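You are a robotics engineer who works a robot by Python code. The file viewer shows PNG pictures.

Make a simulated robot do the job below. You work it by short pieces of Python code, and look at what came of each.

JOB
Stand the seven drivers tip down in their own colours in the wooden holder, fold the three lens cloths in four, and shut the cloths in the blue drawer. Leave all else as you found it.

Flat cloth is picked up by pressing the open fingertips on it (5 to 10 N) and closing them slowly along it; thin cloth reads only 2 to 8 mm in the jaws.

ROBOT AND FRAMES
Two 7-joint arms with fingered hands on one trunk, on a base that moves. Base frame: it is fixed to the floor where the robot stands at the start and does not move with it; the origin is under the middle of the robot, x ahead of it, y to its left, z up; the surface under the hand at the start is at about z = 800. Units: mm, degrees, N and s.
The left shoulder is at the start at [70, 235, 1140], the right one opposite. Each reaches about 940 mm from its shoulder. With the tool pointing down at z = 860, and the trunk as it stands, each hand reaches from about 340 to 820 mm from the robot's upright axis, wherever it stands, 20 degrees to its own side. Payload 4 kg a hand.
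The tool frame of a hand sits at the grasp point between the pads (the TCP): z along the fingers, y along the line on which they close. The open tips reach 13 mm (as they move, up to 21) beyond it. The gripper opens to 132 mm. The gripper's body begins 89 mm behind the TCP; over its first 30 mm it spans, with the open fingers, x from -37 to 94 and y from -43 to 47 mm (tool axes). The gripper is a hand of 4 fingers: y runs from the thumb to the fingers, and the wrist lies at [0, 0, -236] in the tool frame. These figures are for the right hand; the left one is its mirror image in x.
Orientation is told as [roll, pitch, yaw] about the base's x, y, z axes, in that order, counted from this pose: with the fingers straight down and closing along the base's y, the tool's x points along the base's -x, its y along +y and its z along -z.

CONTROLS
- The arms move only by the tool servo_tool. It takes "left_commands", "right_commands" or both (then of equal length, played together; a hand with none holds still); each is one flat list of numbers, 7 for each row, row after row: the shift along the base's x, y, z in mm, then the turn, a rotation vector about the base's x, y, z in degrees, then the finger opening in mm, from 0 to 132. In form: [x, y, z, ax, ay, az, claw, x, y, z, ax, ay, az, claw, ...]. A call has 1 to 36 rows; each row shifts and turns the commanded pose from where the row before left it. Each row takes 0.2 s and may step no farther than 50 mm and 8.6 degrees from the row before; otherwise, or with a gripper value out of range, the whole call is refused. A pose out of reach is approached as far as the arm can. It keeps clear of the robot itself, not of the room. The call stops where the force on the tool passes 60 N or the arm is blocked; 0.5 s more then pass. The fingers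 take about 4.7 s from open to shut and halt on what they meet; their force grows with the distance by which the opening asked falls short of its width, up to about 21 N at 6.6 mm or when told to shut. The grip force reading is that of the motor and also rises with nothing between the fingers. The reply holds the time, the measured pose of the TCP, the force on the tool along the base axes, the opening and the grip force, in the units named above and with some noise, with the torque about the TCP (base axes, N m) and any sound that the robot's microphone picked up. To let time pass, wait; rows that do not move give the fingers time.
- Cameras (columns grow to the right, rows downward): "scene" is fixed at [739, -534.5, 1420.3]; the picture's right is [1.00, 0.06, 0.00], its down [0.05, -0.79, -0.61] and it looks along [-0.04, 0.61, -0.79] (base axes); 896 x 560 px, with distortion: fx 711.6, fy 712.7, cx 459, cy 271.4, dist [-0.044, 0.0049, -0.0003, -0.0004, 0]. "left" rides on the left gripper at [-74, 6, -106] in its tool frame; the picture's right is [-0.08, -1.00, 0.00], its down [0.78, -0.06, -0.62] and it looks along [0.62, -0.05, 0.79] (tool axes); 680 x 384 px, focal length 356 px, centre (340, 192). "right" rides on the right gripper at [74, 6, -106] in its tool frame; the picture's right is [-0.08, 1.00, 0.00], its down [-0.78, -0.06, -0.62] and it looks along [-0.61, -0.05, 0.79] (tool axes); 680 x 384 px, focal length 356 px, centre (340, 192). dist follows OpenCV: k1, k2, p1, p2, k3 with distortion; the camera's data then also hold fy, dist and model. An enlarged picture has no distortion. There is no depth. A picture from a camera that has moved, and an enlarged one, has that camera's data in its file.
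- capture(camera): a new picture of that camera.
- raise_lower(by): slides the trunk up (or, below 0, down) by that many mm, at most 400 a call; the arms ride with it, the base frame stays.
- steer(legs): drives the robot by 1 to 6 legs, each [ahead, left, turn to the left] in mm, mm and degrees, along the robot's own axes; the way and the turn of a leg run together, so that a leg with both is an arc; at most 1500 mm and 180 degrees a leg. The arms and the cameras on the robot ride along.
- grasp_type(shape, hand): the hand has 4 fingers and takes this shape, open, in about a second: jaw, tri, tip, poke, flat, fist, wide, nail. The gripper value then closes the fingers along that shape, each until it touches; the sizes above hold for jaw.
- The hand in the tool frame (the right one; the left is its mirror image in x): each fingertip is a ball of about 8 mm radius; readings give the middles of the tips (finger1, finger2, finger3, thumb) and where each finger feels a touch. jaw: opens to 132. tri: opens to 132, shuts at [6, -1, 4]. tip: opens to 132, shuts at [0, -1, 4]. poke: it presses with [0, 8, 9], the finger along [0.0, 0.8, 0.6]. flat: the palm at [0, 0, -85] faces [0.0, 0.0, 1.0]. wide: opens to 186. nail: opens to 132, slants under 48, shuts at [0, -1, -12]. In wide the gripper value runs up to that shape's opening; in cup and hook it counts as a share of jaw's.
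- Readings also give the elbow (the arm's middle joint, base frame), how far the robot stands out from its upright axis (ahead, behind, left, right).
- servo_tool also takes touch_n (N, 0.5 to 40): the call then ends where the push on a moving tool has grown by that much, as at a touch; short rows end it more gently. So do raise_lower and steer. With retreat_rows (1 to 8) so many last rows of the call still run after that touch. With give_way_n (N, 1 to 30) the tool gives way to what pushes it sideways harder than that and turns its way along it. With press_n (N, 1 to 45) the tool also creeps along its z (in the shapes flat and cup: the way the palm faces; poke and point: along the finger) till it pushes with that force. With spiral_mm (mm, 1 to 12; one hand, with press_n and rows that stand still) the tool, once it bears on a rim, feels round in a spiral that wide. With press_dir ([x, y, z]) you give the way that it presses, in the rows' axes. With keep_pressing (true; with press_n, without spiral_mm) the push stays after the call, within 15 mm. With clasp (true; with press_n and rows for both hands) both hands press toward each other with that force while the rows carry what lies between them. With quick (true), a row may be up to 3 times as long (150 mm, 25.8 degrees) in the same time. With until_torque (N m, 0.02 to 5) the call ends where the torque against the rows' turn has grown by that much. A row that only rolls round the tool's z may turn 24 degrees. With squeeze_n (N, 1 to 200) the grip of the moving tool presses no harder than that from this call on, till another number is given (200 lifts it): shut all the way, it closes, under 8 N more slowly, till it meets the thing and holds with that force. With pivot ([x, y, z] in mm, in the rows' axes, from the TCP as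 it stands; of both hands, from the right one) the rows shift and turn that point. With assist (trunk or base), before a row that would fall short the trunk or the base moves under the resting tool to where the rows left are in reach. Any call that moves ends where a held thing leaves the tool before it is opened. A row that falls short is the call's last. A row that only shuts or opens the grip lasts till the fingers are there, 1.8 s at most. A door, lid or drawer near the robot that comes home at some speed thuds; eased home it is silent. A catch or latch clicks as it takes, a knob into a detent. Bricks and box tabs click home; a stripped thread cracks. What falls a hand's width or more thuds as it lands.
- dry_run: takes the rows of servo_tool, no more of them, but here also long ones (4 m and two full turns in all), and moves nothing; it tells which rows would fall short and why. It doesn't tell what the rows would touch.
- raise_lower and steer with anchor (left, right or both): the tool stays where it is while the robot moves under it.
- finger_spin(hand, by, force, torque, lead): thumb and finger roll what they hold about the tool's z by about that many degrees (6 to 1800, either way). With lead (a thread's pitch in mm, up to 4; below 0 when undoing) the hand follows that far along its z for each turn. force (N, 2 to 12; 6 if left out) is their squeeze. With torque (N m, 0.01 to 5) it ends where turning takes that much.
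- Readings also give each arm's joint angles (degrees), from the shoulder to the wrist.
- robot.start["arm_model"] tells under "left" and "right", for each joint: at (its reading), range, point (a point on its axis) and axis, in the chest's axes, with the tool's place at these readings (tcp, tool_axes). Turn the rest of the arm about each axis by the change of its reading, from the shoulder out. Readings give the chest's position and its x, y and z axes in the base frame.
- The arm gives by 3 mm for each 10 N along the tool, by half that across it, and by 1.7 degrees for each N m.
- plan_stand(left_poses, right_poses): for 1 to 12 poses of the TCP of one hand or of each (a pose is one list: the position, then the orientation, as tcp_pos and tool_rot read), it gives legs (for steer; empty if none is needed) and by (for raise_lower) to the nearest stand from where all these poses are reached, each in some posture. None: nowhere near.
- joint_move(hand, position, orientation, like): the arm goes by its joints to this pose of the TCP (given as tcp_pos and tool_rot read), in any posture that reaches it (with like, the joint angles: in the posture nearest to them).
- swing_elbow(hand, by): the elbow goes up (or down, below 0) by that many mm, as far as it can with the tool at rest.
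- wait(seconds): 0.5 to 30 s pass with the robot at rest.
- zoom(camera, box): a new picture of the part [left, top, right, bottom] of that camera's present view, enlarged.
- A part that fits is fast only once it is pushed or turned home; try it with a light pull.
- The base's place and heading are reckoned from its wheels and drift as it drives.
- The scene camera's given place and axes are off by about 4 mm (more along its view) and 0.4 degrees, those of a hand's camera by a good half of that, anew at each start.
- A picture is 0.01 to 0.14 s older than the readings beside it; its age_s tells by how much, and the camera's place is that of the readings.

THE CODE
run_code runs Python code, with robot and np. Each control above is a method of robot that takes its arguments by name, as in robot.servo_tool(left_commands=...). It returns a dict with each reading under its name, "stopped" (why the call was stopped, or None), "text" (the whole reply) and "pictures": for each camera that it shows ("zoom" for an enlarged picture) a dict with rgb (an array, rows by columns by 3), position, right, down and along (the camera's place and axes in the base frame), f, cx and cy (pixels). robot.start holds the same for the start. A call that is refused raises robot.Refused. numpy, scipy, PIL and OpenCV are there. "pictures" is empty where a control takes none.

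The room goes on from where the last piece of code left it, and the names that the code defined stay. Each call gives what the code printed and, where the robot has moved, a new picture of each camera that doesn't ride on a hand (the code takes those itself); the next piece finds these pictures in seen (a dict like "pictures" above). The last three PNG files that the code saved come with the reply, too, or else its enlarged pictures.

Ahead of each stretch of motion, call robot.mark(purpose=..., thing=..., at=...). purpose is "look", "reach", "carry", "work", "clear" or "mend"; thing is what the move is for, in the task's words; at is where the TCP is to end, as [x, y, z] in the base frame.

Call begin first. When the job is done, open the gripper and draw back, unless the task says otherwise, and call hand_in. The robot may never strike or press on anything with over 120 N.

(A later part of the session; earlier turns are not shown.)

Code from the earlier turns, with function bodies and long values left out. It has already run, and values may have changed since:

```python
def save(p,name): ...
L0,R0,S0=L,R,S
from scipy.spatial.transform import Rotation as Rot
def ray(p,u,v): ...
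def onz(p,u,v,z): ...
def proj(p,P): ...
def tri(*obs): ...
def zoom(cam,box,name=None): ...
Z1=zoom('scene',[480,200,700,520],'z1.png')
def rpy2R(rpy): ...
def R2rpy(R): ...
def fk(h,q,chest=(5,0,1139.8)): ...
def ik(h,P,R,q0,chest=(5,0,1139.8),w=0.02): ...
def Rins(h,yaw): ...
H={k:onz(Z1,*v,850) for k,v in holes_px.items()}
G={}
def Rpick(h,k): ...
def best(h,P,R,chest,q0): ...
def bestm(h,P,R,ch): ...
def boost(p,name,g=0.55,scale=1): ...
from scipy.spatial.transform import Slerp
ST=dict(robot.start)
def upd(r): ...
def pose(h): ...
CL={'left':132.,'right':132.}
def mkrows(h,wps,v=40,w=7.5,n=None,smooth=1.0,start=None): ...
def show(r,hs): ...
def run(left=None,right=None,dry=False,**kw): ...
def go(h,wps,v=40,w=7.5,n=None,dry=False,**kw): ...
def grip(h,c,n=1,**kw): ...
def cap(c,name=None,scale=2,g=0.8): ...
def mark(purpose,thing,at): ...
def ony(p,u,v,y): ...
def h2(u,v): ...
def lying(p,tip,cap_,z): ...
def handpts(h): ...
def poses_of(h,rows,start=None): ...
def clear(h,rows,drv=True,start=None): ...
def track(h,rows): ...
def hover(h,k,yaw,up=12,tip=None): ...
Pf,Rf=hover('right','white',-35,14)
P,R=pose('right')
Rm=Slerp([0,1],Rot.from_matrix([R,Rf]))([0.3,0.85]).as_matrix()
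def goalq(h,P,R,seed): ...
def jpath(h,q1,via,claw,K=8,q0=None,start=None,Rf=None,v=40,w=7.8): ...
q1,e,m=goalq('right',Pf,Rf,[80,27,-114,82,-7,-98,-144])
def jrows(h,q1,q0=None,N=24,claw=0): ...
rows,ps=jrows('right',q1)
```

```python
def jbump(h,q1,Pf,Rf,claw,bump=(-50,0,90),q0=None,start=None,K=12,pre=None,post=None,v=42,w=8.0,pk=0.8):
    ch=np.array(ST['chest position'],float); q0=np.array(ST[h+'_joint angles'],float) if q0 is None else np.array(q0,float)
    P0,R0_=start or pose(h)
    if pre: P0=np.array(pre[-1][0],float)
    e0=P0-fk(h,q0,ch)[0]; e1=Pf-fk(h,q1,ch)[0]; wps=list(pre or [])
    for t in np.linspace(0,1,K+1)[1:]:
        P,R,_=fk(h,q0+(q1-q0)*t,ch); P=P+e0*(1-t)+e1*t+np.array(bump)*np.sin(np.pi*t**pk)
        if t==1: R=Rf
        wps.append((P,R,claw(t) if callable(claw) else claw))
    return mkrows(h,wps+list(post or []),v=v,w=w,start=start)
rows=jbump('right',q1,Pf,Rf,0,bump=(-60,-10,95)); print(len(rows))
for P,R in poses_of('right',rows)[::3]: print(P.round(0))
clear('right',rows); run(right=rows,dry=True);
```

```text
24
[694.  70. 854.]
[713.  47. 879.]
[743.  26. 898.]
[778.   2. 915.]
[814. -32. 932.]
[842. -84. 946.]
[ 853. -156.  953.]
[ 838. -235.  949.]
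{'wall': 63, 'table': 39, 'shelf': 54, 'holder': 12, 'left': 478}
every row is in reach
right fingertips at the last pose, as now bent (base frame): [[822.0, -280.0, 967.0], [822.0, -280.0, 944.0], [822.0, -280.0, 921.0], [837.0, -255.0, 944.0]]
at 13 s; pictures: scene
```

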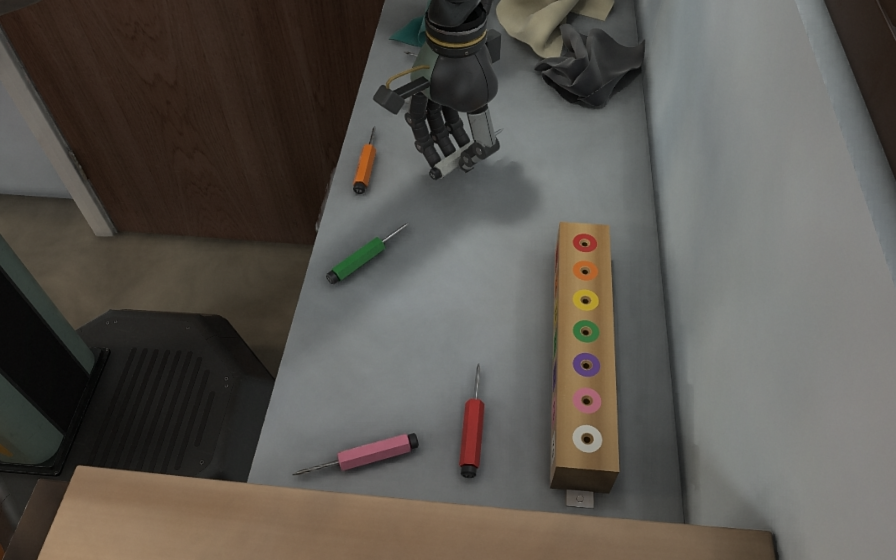

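```python
mark('carry','white driver',Pf)
r=run(right=rows)
R5=cap('right','R.png'); Z=zoom('scene',[530,350,650,470],'z1.png'); Zr=zoom('right',[270,230,430,350],'z2.png')
```

```text
t 18.4 stopped: None
  right [825.9, -267.5, 944.5] [-38.3, 89.7, 107.0] F [0.3, -0.3, -0.5] op 13.8 g 16.1 q [76, 25, -89, 82, -84, -102, -89] el [462, -357, 1063]
   ['right_touch: [[22.7, 7.3, 6.7], [-0.5, 6.6, 6.9], [-22.7, 7.0, 7.0], [0.1, -10.8, 6.0]]']
at 18 s; pictures: scene, R.png, z1.png, z2.png
```

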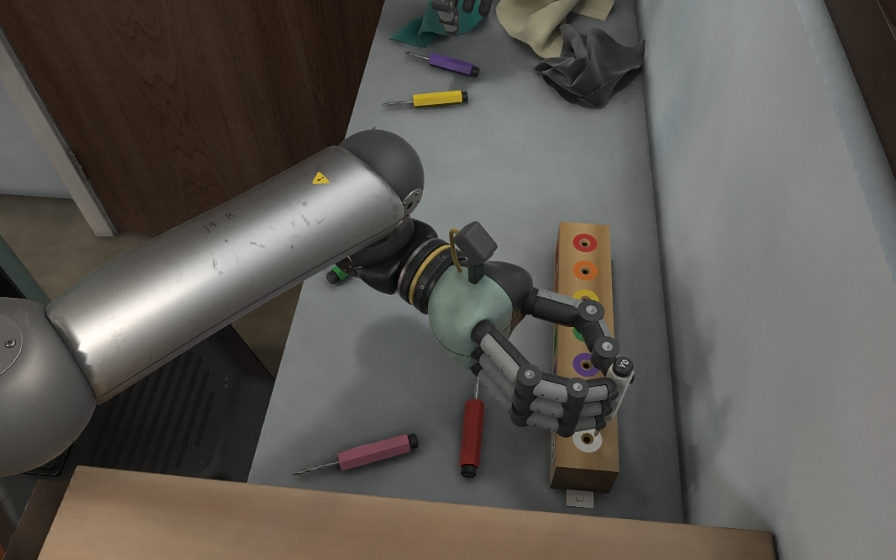

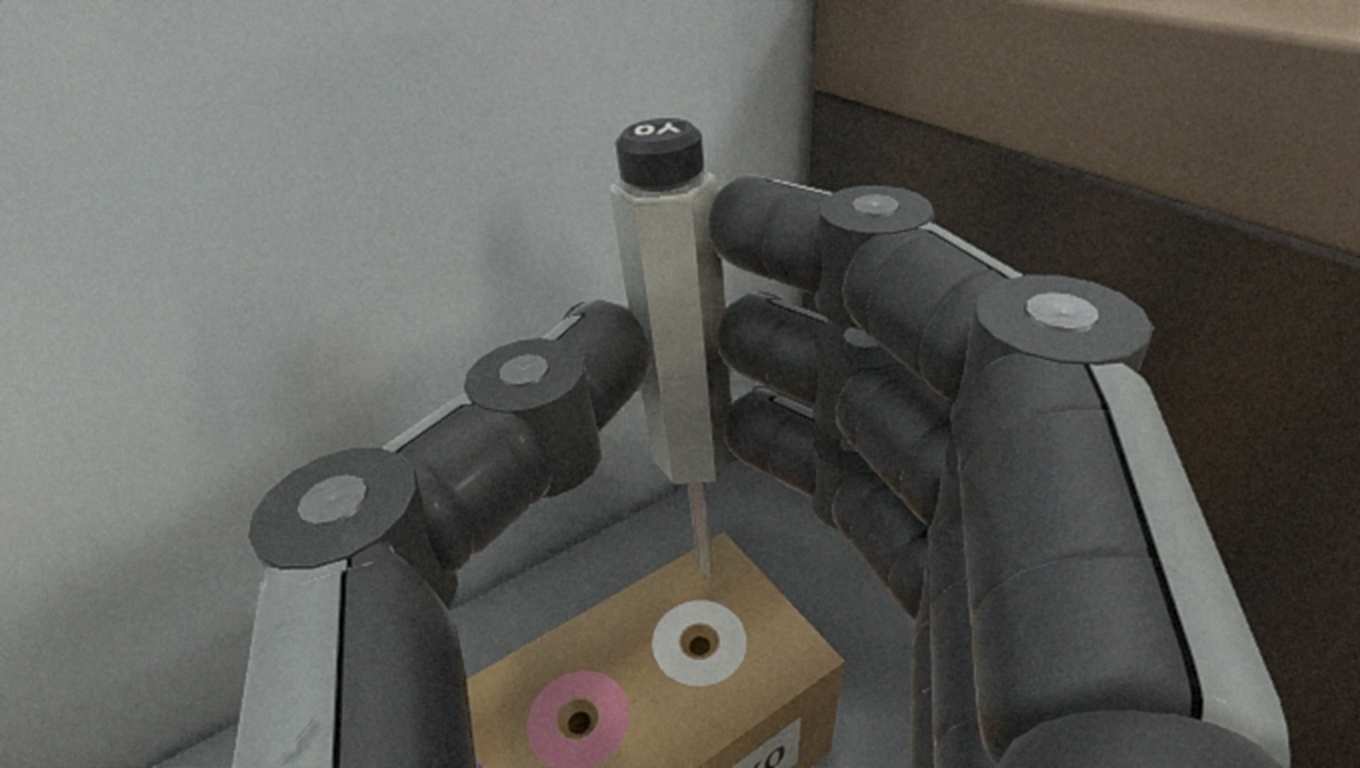

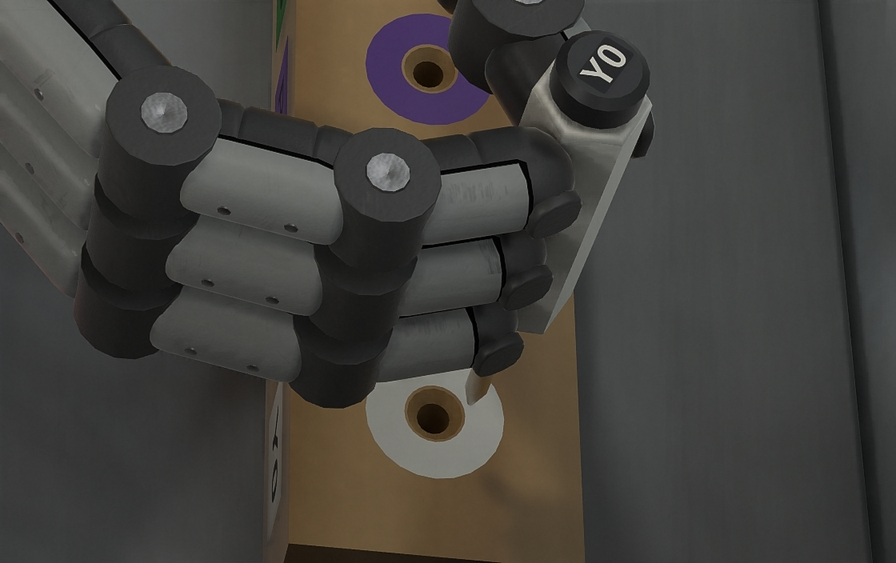

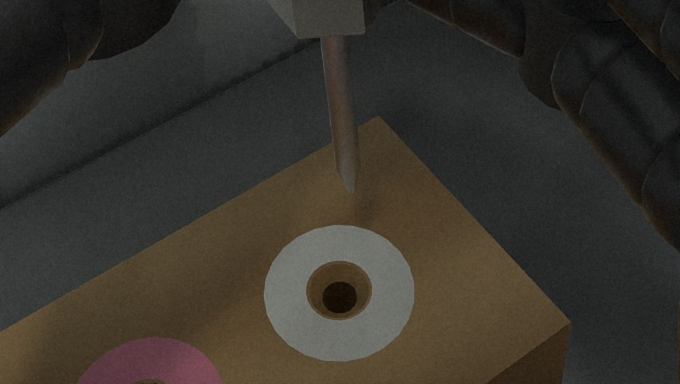

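```python
hole,e1=tri((Z,435,414),(Zr,339,291)); tip,e2=tri((Z,472,404),(Zr,352,193))
P,R=pose('right'); print(hole,e1,tip,e2,'d',hole-tip,'tip tool',R.T@(tip-P))
capc,e3=tri((Z,604,63),(R5,*h2(659,129))); print(capc,e3,R.T@(capc-P),np.linalg.norm(capc-tip),(capc-tip)/np.linalg.norm(capc-tip))
pk,e=tri((Z1,440,351),(R5,*h2(577,719))); print('pink hole',pk,e)
d=hole-tip
rows=mkrows('right',[(P+[d[0],d[1],-10],None,0),(P+[d[0],d[1],-60],None,0)],v=10); run(right=rows,dry=True);
```

```text
[ 833.16 -265.95  841.86] [1.24, 1.24] [ 836.69 -272.4   860.41] [1.48, 1.48] d [ -3.53   6.45 -18.55] tip tool [-84.04  -1.84  12.01]
[ 838.77 -272.06  980.33] [1.71, 1.71] [35.88 -3.7  13.03] 119.93831373453972 [0.02 0.   1.  ]
pink hole [ 834.58 -228.49  841.28] [0.67, 0.67]
every row is in reach
right fingertips at the last pose, as now bent (base frame): [[819.0, -273.0, 908.0], [819.0, -273.0, 885.0], [819.0, -273.0, 862.0], [834.0, -248.0, 885.0]]
at 18 s; pictures: scene
```

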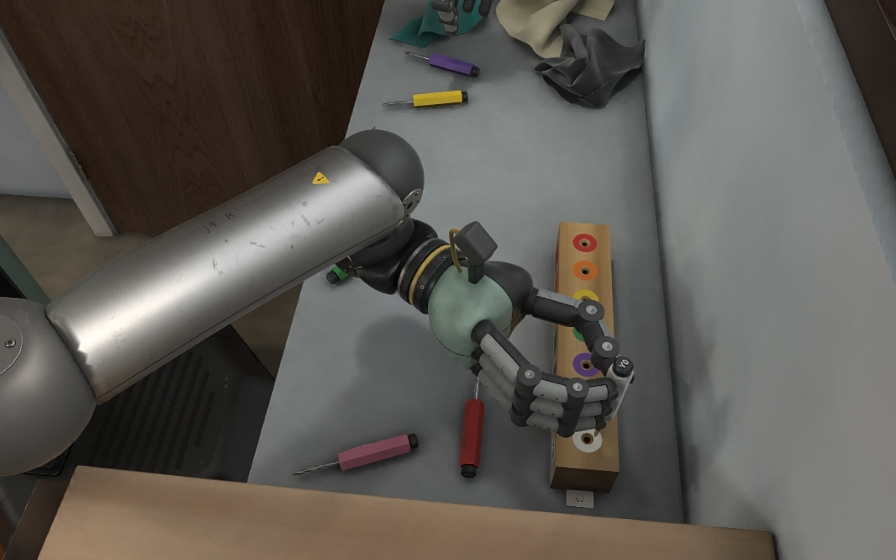

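```python
r=go('right',[(P+[d[0]*0.97,d[1]*0.97,-13],None,0)],v=7)
Z=zoom('scene',[550,390,630,460],'z1.png'); Zr=zoom('right',[290,250,410,340],'z2.png')
```

```text
t 20.5 stopped: None
  right [822.2, -260.2, 931.1] [-46.5, 89.7, 98.8] F [0.3, -0.4, -0.3] op 13.8 g 15.6 q [77, 26, -93, 84, -72, -101, -97] el [461, -362, 1064]
   ['right_touch: [[22.9, 7.2, 6.7], [-0.4, 7.0, 6.8], [-22.9, 6.7, 6.2], [0.3, -10.4, 5.9]]']
at 21 s; pictures: scene, z1.png, z2.png
```

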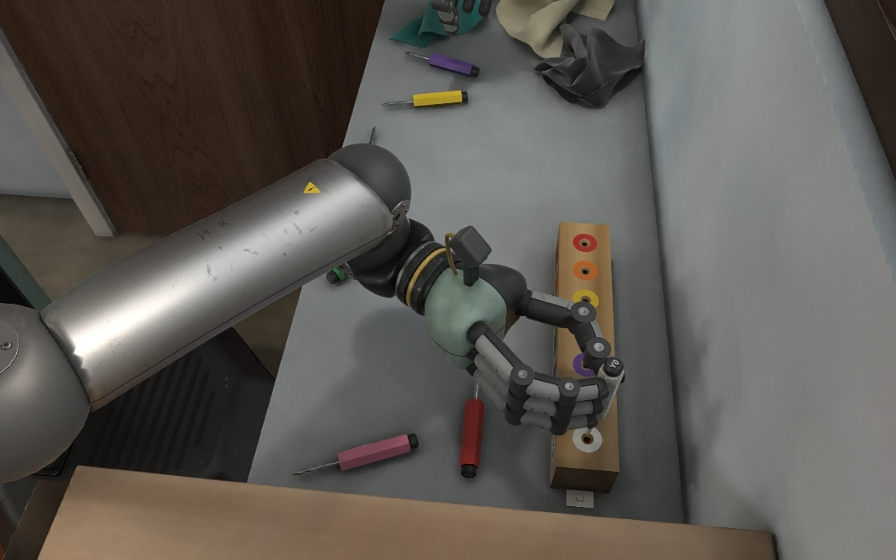

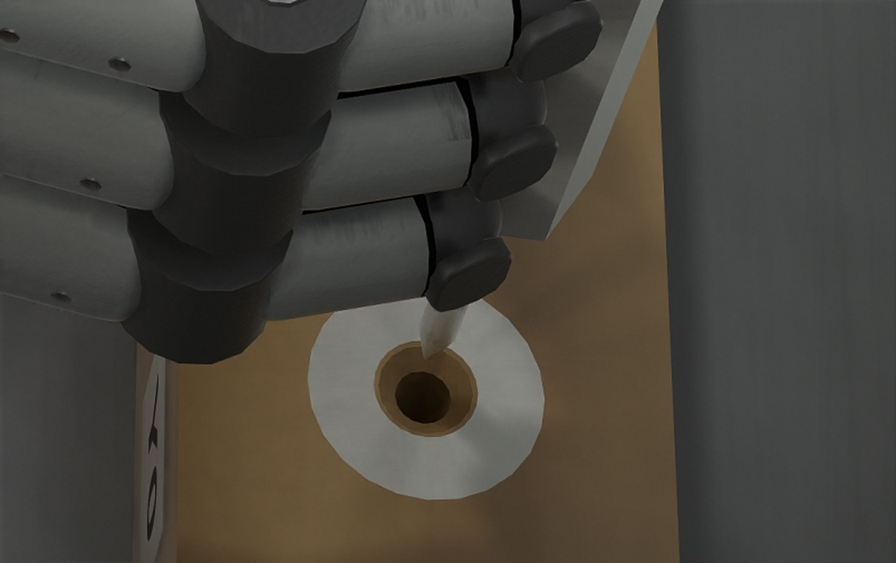

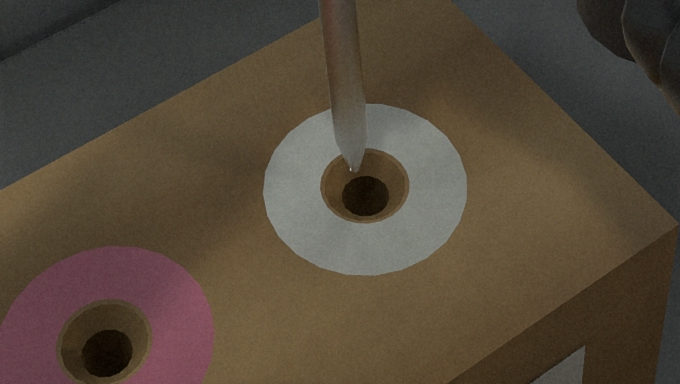

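```python
hole,e1=tri((Z,426,388),(Zr,365,186)); tip,e2=tri((Z,428,359),(Zr,355,173)); d=hole-tip; print(d,e1,e2)
P,R=pose('right')
rows=[[d[0],d[1],-4,0,0,0,0]]+[[0,0,-5,0,0,0,0]]*10
r=run(right=rows,touch_n=4)
Z=zoom('scene',[530,350,650,470],'z1.png'); R5=cap('right','R.png')
```

```text
[ 0.28 -1.45 -4.2 ] [1.3, 1.3] [1.26, 1.26]
t 23.4 stopped: stopped in row 11 (right hand): the force on the tool changed by as much as was asked; the commanded pose now lies on the row's line, as far along as the tool got
  right [822.1, -261.4, 884.0] [-39.7, 89.7, 105.6] F [-0.6, -1.1, 1.0] op 13.0 g 15.9 q [78, 24, -104, 80, -64, -98, -95] el [466, -347, 1064]
   ['right_touch: [[23.6, 6.1, 6.6], [0.6, 6.6, 7.0], [-23.6, 7.1, 7.2], [0.5, -11.2, 7.2]]']
at 23 s; pictures: scene, z1.png, R.png
```

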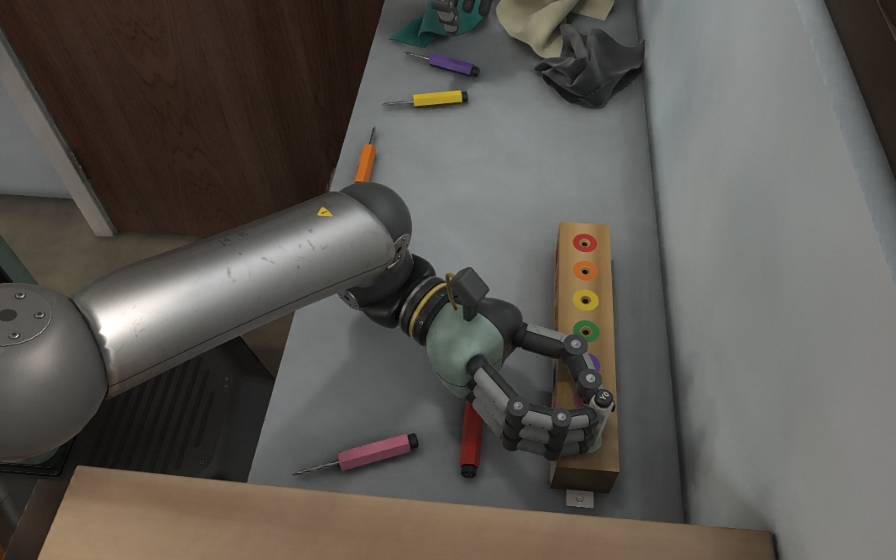

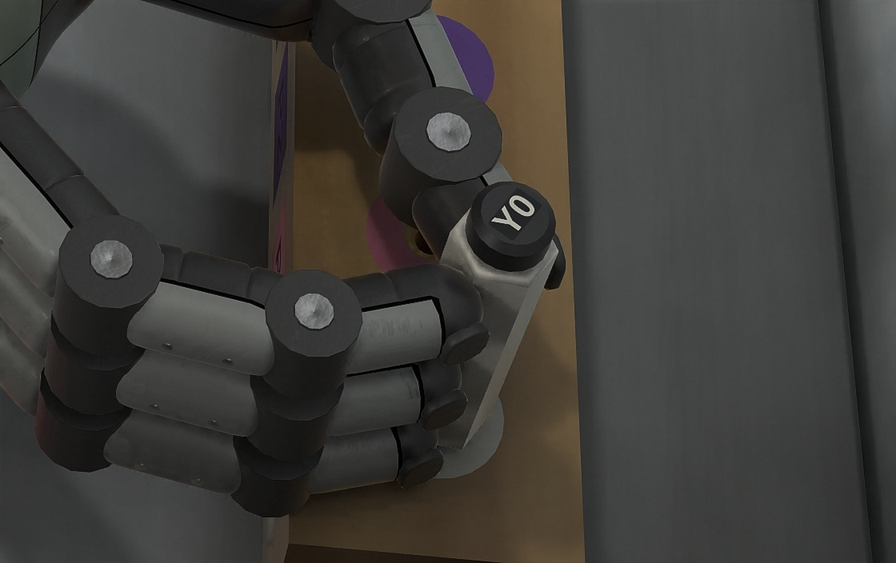

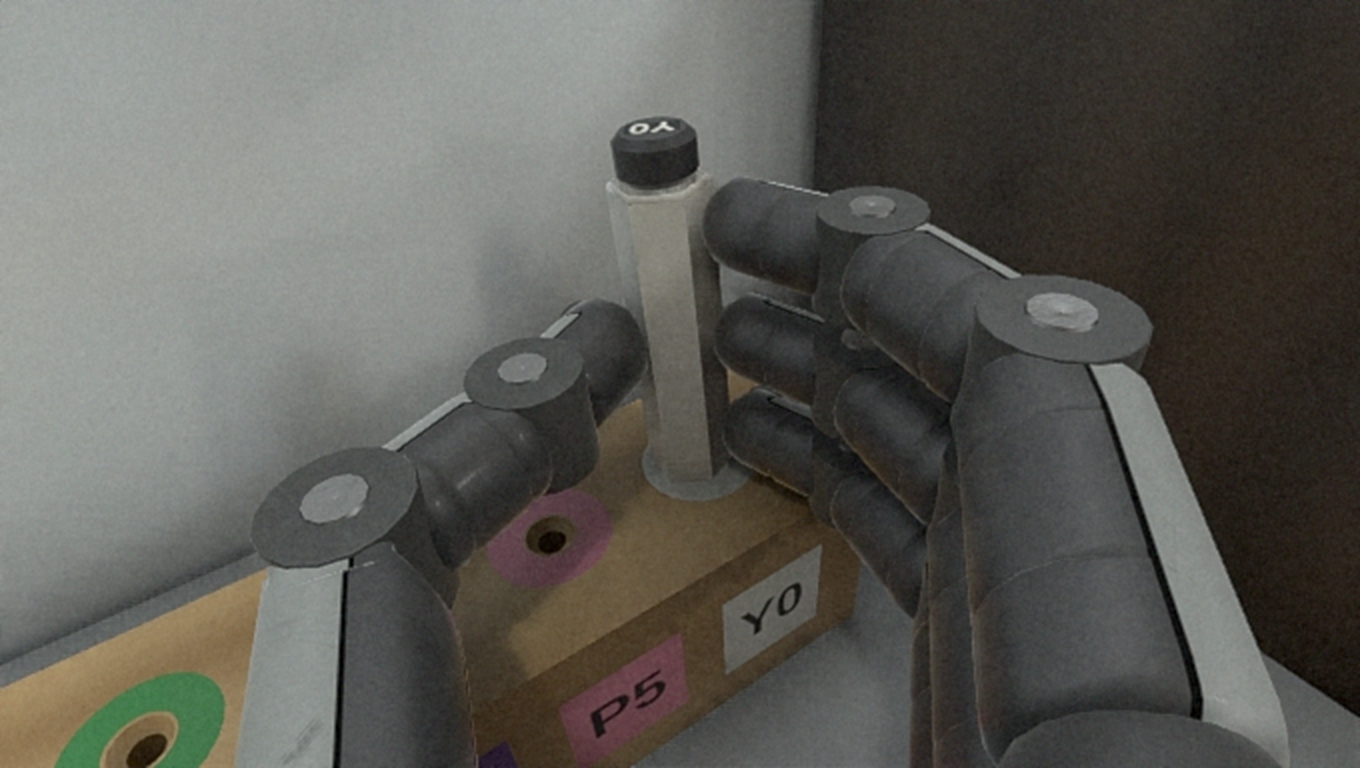

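```python
P,R=pose('right')
for a,b in [((314,311),(871,206)),((111,259),(1062,312)),((448,131),(521,367))]:
    X,e=tri((Z,*a),(R5,*h2(*b))); print(R.T@(X-P),e)
print(onz(R5,*h2(1267,655),801),onz(R5,*h2(1358,713),801))
for y in (-355,-365,-375,-385): print(y,ony(R5,*h2(820,100),y),ony(R5,*h2(815,300),y),ony(S0,771,532,y),ony(S0,400,497,y),ony(S0,77,466,y))
Pp=G['pink']; Rp=Rpick('right','pink')
for p in [(23,58,-30),(-23,58,-30)]: print(Pp+Rp@np.array(p))
```

```text
[27.68 27.89 -5.17] [1.66, 1.66]
[ 28.73  41.71 -37.77] [1.99, 1.99]
[  4.52 -28.92  -9.21] [0.89, 0.89]
[ 736.63 -353.43  801.  ] [ 719.79 -353.69  801.  ]
-355 [ 887.22 -355.    892.1 ] [ 885.84 -355.    825.11] [ 959.81 -355.    890.36] [ 685.33 -355.    919.86] [ 452.76 -355.    936.59]
-365 [ 897.53 -365.    887.69] [ 896.06 -365.    816.24] [ 947.51 -365.    919.88] [ 688.32 -365.    947.74] [ 468.7  -365.    963.53]
-375 [ 907.84 -375.    883.29] [ 906.27 -375.    807.36] [ 935.21 -375.    949.41] [ 691.31 -375.    975.62] [ 484.65 -375.    990.48]
-385 [ 918.15 -385.    878.88] [ 916.49 -385.    798.49] [ 922.9  -385.    978.93] [ 694.3 -385.  1003.5] [ 500.6  -385.   1017.43]
[ 692.94 -319.35  838.5 ]
[ 649.81 -335.36  838.5 ]
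at 23 s; pictures: none, as the robot has not moved
```

```python
def plan_back(h,Pg,Rg,seed,claw=34,bump=(-20,0,30),back=45,pk=1.0):
    P,R=pose(h); P1=P-R[:,2]*back+[0,0,14]; ch=np.array(ST['chest position'],float)
    q0,_=ik(h,P1,R,np.array(ST[h+'_joint angles'],float),ch,w=0.1)
    q1,e,m=goalq(h,Pg,Rg,seed); print(q1.round(0),round(e,1),round(m))
    c=CL[h]; CL[h]=28
    rows=jbump(h,q1,Pg,Rg,claw,bump=bump,q0=q0,pre=[(P-R[:,2]*back*0.5+[0,0,4],R,28),(P1,R,28)],pk=pk); CL[h]=c
    print(len(rows)); 
    for P,R in poses_of(h,rows)[::3]: print(P.round(0),end=' ')
    print(); clear(h,rows,drv=False); run(**{h:rows},dry=True); return rows
OFF={'right':np.array([-3.5,3,0]),'left':np.array([-3,-8,0.])}
Pg=G['pink']+OFF['right']+[0,0,50]; Rg=Rpick('right','pink')
rows=plan_back('right',Pg,Rg,[112,42,-127,102,-66,12,-143])
```

```text
[ 117.   36. -129.   93.  -67.   21. -147.] 0.0 17
17
[ 811. -254.  886.] [ 796. -233.  888.] [ 791. -236.  870.] [ 762. -248.  853.] [ 712. -263.  845.] [ 655. -270.  856.] 
{'wall': 102, 'table': 14, 'shelf': 15, 'holder': 11, 'left': 660}
every row is in reach
right fingertips at the last pose, as now bent (base frame): [[674.0, -272.0, 854.0], [652.0, -281.0, 853.0], [631.0, -290.0, 853.0], [642.0, -254.0, 855.0]]
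at 23 s; pictures: scene
```

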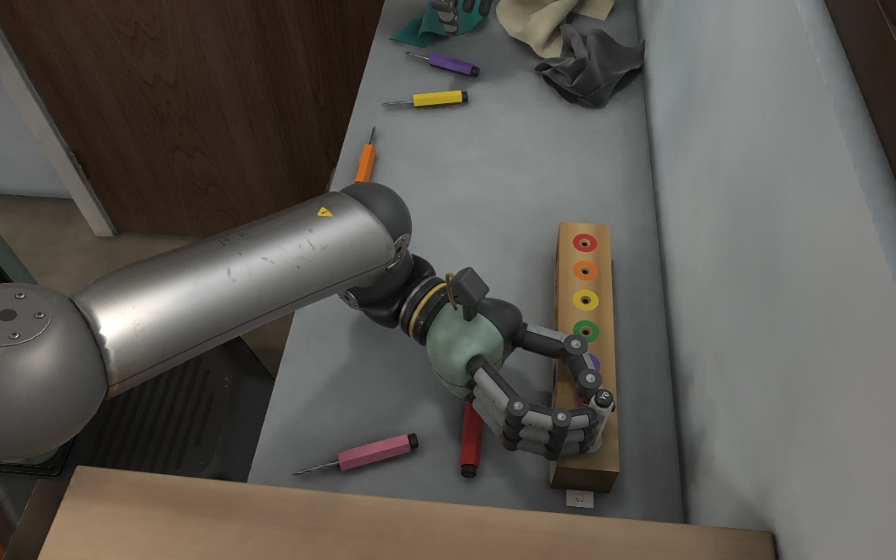

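```python
rows=plan_back('right',Pg,Rg,[112,42,-127,102,-66,12,-143],bump=(-35,0,45))
mark('clear','white driver',pose('right')[0]-pose('right')[1][:,2]*45)
grip('right',28,1)
mark('reach','pink driver',Pg)
r=run(right=rows)
R1=cap('right','R.png')
```

```text
[ 117.   36. -129.   93.  -67.   21. -147.] 0.0 17
17
[ 811. -254.  886.] [ 790. -233.  894.] [ 778. -236.  883.] [ 747. -248.  868.] [ 702. -263.  855.] [ 654. -270.  857.] 
{'wall': 102, 'table': 14, 'shelf': 15, 'holder': 23, 'left': 660}
right hand would fall short: row 9, 10, 11, 12, 13, 14, 15, 16, 17 (row 9: joint 5, 7 at its end (1 is at the shoulder); short by 4.0 mm and 3.0 degrees; another posture of the arm reaches the last pose; with assist the robot looks for a place from which the rows are in reach)
right fingertips at the last pose, as now bent (base frame): [[673.0, -272.0, 854.0], [652.0, -281.0, 853.0], [631.0, -290.0, 853.0], [642.0, -254.0, 855.0]]
t 24.7 stopped: None
  right [822.3, -261.1, 883.6] [-42.0, 89.7, 103.3] F [0.0, -0.3, -0.4] op 27.3 g 0.0 q [78, 24, -104, 80, -64, -98, -95] el [466, -347, 1064]
   ['left_mean force: [0.04, 0.23, -0.03]', 'right_mean force: [-0.4, -0.62, 0.37]']
t 25.9 stopped: stopped in row 3 (right hand): the arm was blocked (forearm on something outside); the commanded pose is now the measured one
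  right [801.5, -234.8, 893.4] [-43.8, 89.6, 102.0] F [-1.2, 2.0, -5.1] op 30.9 g 0.0 q [73, 25, -95, 85, -66, -104, -100] el [456, -356, 1041]
at 26 s; hardest press of base, trunk or arm so far: 47 N; pictures: scene, R.png
```

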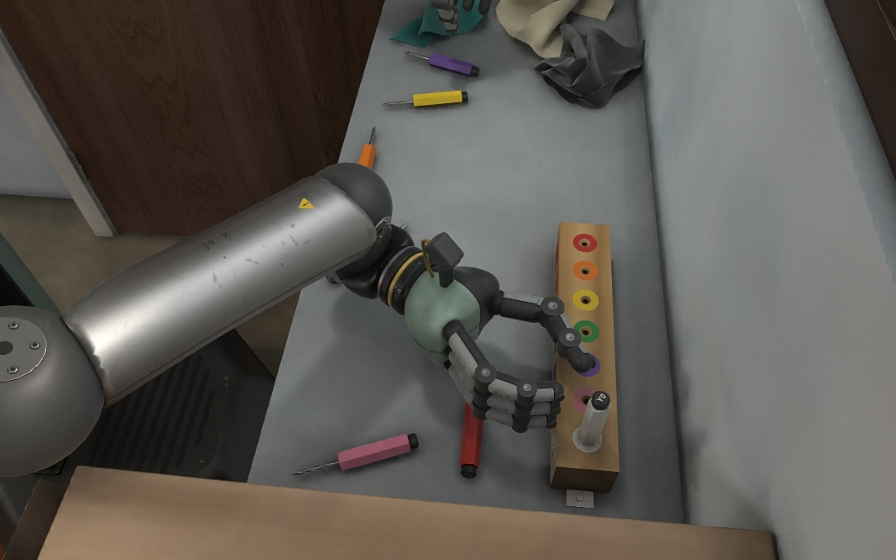

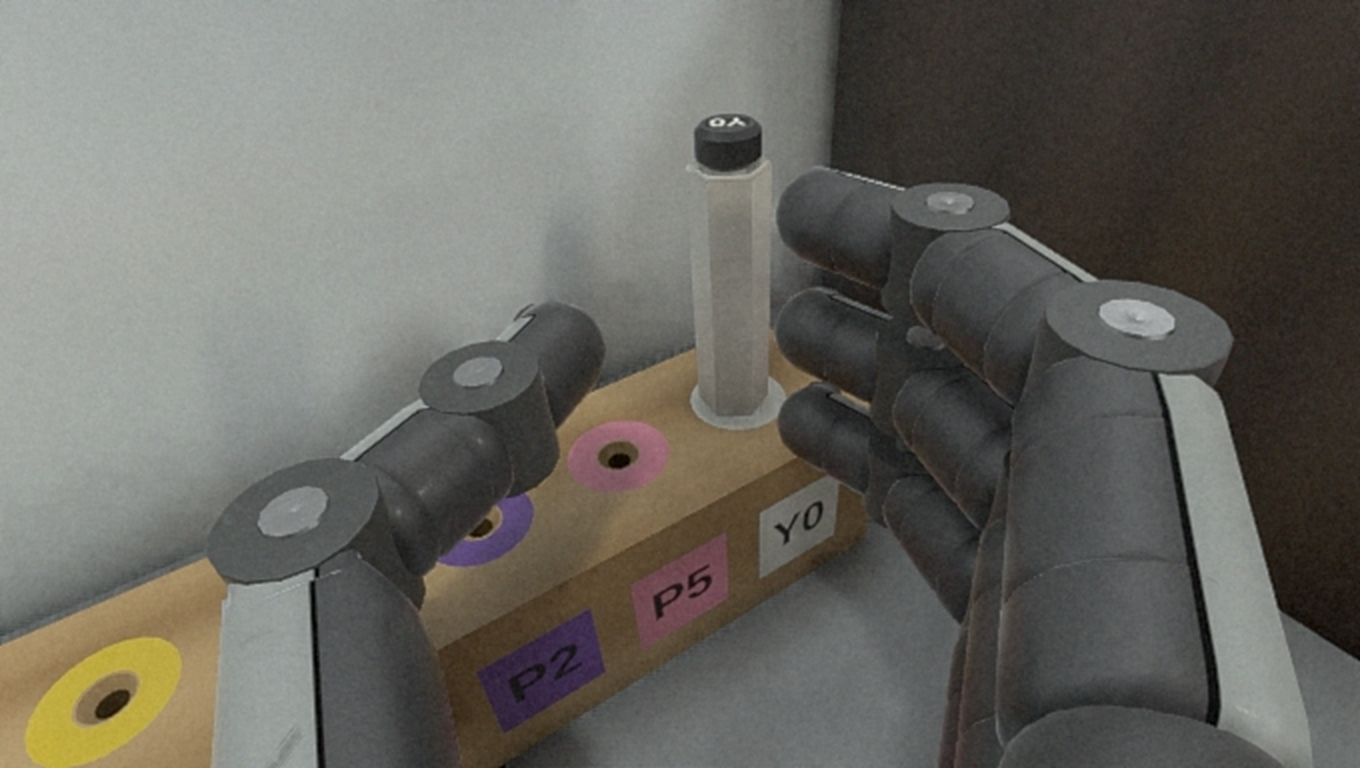

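```python
mark('mend','room for the right elbow',pose('right')[0]+[0,45,0])
r=upd(robot.steer(legs=[[0,45,0]])); show(r,['left','right']); print(r['robot x, y, heading'],r['chest position'])
def okdry(**kw):
    r=run(dry=True,**kw); return 'fall short' not in r['text']
def elbow_clear(h,rows):
    q=np.array(ST[h+'_joint angles'],float); ch=np.array(ST['chest position'],float); m=1e9; wl=1e9
    for P,R in poses_of(h,rows):
        q,e=ik(h,P,R,q,ch,w=0.2); pts=fk(h,q,ch)[2]
        for t in np.linspace(0,1,5):
            X=pts[3]*(1-t)+pts[4]*t; m=min(m,np.linalg.norm(np.maximum(0,[480-X[0],X[1]+372,X[2]-995]))-(60 if t==0 else 50)); wl=min(wl,615-X[1]-60)
    print('elbow: cabinet',round(m),'left wall',round(wl),'q end',q.round(0)); return m
q1,e,m=goalq('right',Pg,Rg,[112,42,-127,102,-66,12,-143]); print(q1,e,m)
rows=jbump('right',q1,Pg,Rg,34,bump=(-25,0,35),pk=1.0)
for P,R in poses_of('right',rows)[::3]: print(P.round(0),end=' ')
clear('right',rows,False); elbow_clear('right',rows); okdry(right=rows)
```

```text
t 28.4 stopped: stopped in leg 1: the robot was blocked (right forearm on something outside, ahead, 0.98 m up); the commanded pose is now the measured one
  left [679.5, 298.0, 886.8] [-0.2, 0.0, -19.9] F [-0.4, -0.2, 0.3] op 35.1 g 0.0 q [116, 36, -125, 82, -74, 24, -156] el [421, 418, 1256]
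  right [802.6, -227.4, 903.5] [-124.8, 89.2, 20.8] F [2.2, -3.0, 4.0] op 30.9 g 0.1 q [73, 24, -94, 84, -66, -105, -101] el [459, -344, 1042]
[73.0, 7.1, -0.3] [75.4, 3.1, 1140.8]
[ 116.89   35.64 -129.19   91.35  -66.95   21.23 -147.88] 0.019209362838843495 17.051467719272452
[ 804. -228.  902.] [ 806. -236.  890.] [ 785. -248.  874.] [ 744. -261.  858.] [ 690. -270.  852.] [ 648. -270.  858.] {'wall': 107, 'table': 33, 'shelf': 15, 'holder': 17, 'left': 651}
elbow: cabinet 4 left wall 674 q end [ 105.   40. -110.   88.  -81.   12. -153.]
every row is in reach
right fingertips at the last pose, as now bent (base frame): [[680.0, -285.0, 850.0], [658.0, -293.0, 851.0], [637.0, -302.0, 851.0], [641.0, -246.0, 852.0]]
at 28 s; hardest press of base, trunk or arm so far: 47 N; pictures: scene
```

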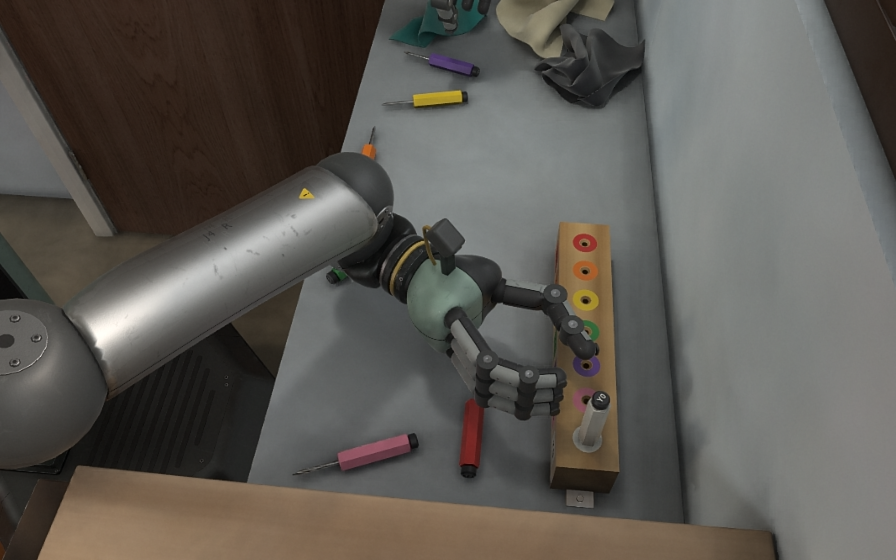

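```python
mark('mend','lift the right forearm off the cabinet edge',pose('right')[0]+[0,0,40])
r=upd(robot.raise_lower(by=40)); show(r,['left','right']); print(r['robot x, y, heading'],r['chest position'])
if not r['stopped']:
    r=upd(robot.steer(legs=[[0,42,0]])); show(r,['left','right']); print(r['robot x, y, heading'],r['chest position'])
```

```text
t 29.1 stopped: the arm was blocked (no touch is felt); the commanded pose is now the measured one
  left [679.6, 301.6, 884.8] [-0.3, 0.1, -19.8] F [-0.1, -0.2, 0.0] op 35.1 g 0.1 q [116, 36, -125, 82, -74, 24, -156] el [420, 419, 1256]
  right [803.4, -218.0, 901.6] [-102.8, 89.2, 43.5] F [-0.4, -0.2, -1.2] op 31.2 g 0.2 q [73, 23, -94, 84, -66, -105, -101] el [460, -343, 1041]
   ['stopped: the arm was blocked (no touch is felt); the commanded pose is now the measured one']
[73.3, 7.0, -0.2] [77.7, 6.7, 1140.4]
at 29 s; hardest press of base, trunk or arm so far: 54 N; pictures: scene
```

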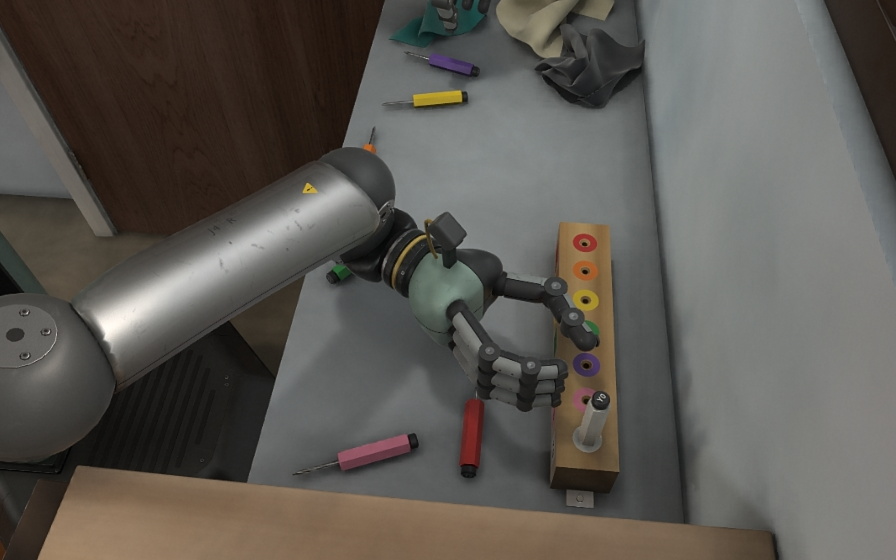

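```python
mark('mend','raise the right elbow off the cabinet edge',pose('right')[0])
r=upd(robot.swing_elbow(hand='right',by=45)); print(r['text'])
```

```text
time_s: 30.4
left_tcp_pos: [680.6, 300.6, 884.4]
left_tool_rot: [-0.3, 0.1, -19.8]
left_wrist_force: [-0.1, 0.3, 0.3]
left_moment: [-0.05, -0.02, 0.01]
left_opening: 35.1
left_gripper_force: 0.0
left_shape: jaw
left_fingertips: [[-23.0, 25.2, 5.1], [0.6, 25.0, 5.2], [23.5, 25.0, 5.2], [-0.3, -27.9, 4.0]]
left_joint angles: [116.2, 35.9, -125.4, 82.6, -73.4, 23.4, -156.1]
left_elbow: [419.0, 421.1, 1256.0]
right_tcp_pos: [804.0, -219.2, 901.2]
right_tool_rot: [-95.6, 89.2, 50.8]
right_wrist_force: [0.0, -0.4, -0.3]
right_moment: [-0.04, -0.05, 0.05]
right_opening: 31.2
right_gripper_force: 0.1
right_shape: jaw
right_fingertips: [[23.2, 23.7, 5.3], [-0.3, 24.7, 5.5], [-23.2, 25.7, 4.9], [0.0, -26.2, 3.6]]
right_joint angles: [81.4, 26.4, -111.2, 90.8, -22.6, -101.2, -131.0]
right_elbow: [463.1, -362.2, 1082.0]
the right forearm leant on something, up to 40 N
trunk travel left (down, up): [-620.0, 320.0]
robot x, y, heading: [73.0, 7.2, -0.2]
stands out: [760.0, 290.0, 500.0, 440.0]
chest position: [79.3, 3.3, 1141.1]
chest axes: [[1.0, -0.0016, -0.0041], [0.0016, 1.0, -0.0005], [0.0041, 0.0004, 1.0]]
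hardest press of base, trunk or arm so far: 54 N
stops so far: 3
at 30 s; hardest press of base, trunk or arm so far: 54 N; pictures: scene
```

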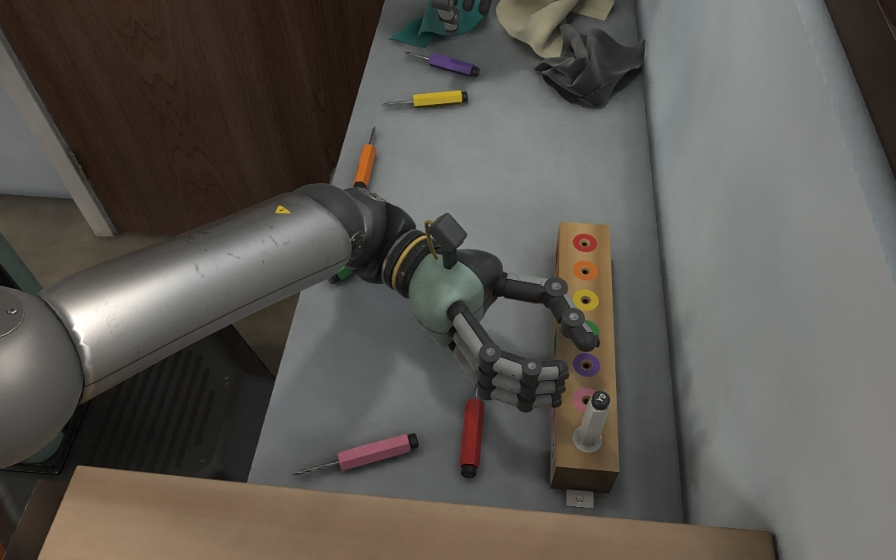

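```python
mark('mend','room for the right elbow',pose('right')[0]+[0,50,0])
r=upd(robot.steer(legs=[[0,50,0]])); print(r['text'])
def show(r,hs):
    print('t',r.get('time_s'),'stopped:',r['stopped'])
    for h in hs: print(' ',h,r[h+'_tcp_pos'],r[h+'_tool_rot'],'F',r[h+'_wrist_force'],'op',r[h+'_opening'],'g',r[h+'_gripper_force'],'q',np.round(r[h+'_joint angles']).astype(int).tolist(),'el',np.round(r[h+'_elbow']).astype(int).tolist())
    skip=('time_s','left_tcp','left_tool','left_wrist','left_moment','left_open','left_gripper','left_shape','left_fingertips','left_joint','left_elbow','right_tcp','right_tool','right_wrist','right_moment','right_open','right_gripper','right_shape','right_fingertips','right_joint','right_elbow','trunk travel','robot x','stands out','chest ','hardest','stops so far','stopped','left joints allow','right joints allow')
    ex=[l for l in r['text'].split('\n') if l and not l.startswith(skip)]
    if ex: print('  ',ex)
```

```text
time_s: 31.9
left_tcp_pos: [679.9, 350.1, 883.9]
left_tool_rot: [-0.3, 0.1, -19.6]
left_wrist_force: [-0.2, 0.3, 0.4]
left_moment: [-0.04, -0.01, 0.0]
left_opening: 35.1
left_gripper_force: 0.1
left_shape: jaw
left_fingertips: [[-23.0, 25.2, 5.1], [0.6, 25.0, 5.2], [23.5, 25.0, 5.2], [-0.3, -27.9, 4.0]]
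left_joint angles: [116.2, 35.9, -125.4, 82.6, -73.4, 23.4, -156.1]
left_elbow: [418.0, 469.0, 1256.0]
right_tcp_pos: [804.4, -169.6, 900.8]
right_tool_rot: [-92.3, 89.2, 54.3]
right_wrist_force: [0.4, -0.4, -0.4]
right_moment: [-0.05, -0.07, 0.02]
right_opening: 31.2
right_gripper_force: 0.0
right_shape: jaw
right_fingertips: [[23.2, 23.7, 5.3], [-0.3, 24.7, 5.5], [-23.2, 25.7, 4.9], [0.0, -26.2, 3.6]]
right_joint angles: [81.4, 26.4, -111.1, 90.8, -22.8, -101.1, -130.8]
right_elbow: [463.1, -313.1, 1082.2]
trunk travel left (down, up): [-621.0, 319.0]
robot x, y, heading: [74.8, 46.7, 0.0]
stands out: [760.0, 290.0, 500.0, 440.0]
chest position: [79.4, 50.9, 1140.9]
chest axes: [[1.0, 0.0003, -0.0042], [-0.0003, 1.0, -0.0006], [0.0042, 0.0006, 1.0]]
hardest press of base, trunk or arm so far: 54 N
stops so far: 3
at 32 s; hardest press of base, trunk or arm so far: 54 N; pictures: scene
```

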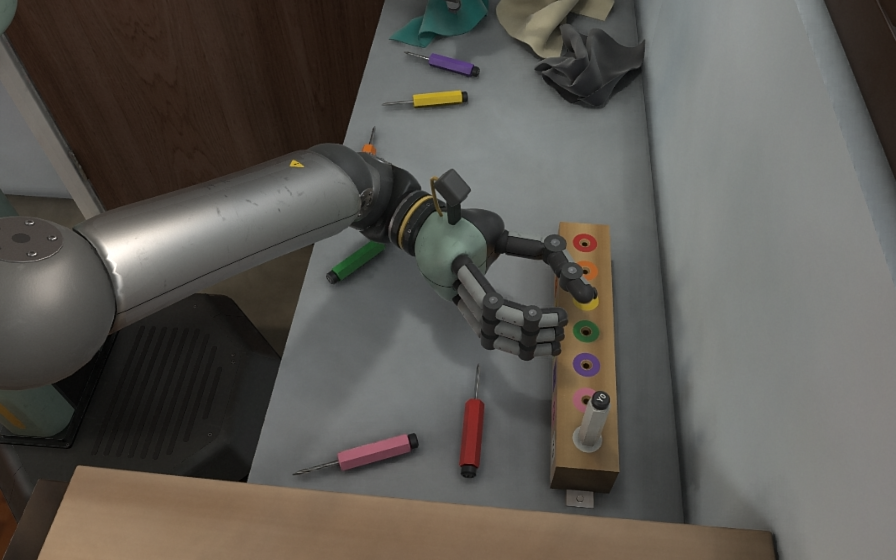

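```python
def elbow_clear(h,rows):
    q=np.array(ST[h+'_joint angles'],float); ch=np.array(ST['chest position'],float); m=1e9; wl=1e9
    for P,R in poses_of(h,rows):
        q,e=ik(h,P,R,q,ch,w=0.2); pts=fk(h,q,ch)[2]
        for t in np.linspace(0,1,5):
            X=pts[3]*(1-t)+pts[4]*t; m=min(m,np.linalg.norm(np.maximum(0,[475-X[0],X[1]+370,X[2]-982]))-(72 if t==0 else 60)); wl=min(wl,615-X[1]-72)
    print('elbow: cabinet',round(m),'left wall',round(wl),'q end',q.round(0),fk(h,q,ch)[2][3].round(0)); return min(m,wl)
q1,e,m=goalq('right',Pg,Rg,[112,42,-127,102,-66,12,-143]); print(q1,e,m)
rows=jbump('right',q1,Pg,Rg,34,bump=(-25,0,35),pk=1.0)
for P,R in poses_of('right',rows)[::3]: print(P.round(0),end=' ')
clear('right',rows,False)
if elbow_clear('right',rows)>20 and okdry(right=rows):
    mark('reach','pink driver',Pg); r=run(right=rows); R1=cap('right','R.png')
```

```text
[ 117.97   40.64 -131.03   90.65  -68.     20.77 -153.96] 0.03293697777975891 15.967374453492994
[ 809. -169.  901.] [ 827. -169.  898.] [ 816. -188.  881.] [ 771. -223.  860.] [ 702. -257.  851.] [ 648. -270.  858.] {'wall': 89, 'table': 31, 'shelf': 15, 'holder': 9, 'left': 598}
elbow: cabinet 46 left wall 637 q end [ 107.   45. -112.   88.  -81.   12. -159.] [ 402. -410. 1208.]
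every row is in reach
right fingertips at the last pose, as now bent (base frame): [[678.0, -285.0, 852.0], [657.0, -293.0, 853.0], [635.0, -302.0, 853.0], [639.0, -246.0, 854.0]]
t 36.2 stopped: None
  right [648.7, -271.1, 858.0] [0.1, 0.0, -159.8] F [0.1, 0.0, 0.1] op 32.8 g 0.1 q [112, 44, -119, 90, -76, 15, -157] el [399, -408, 1228]
at 36 s; hardest press of base, trunk or arm so far: 54 N; pictures: scene, R.png
```

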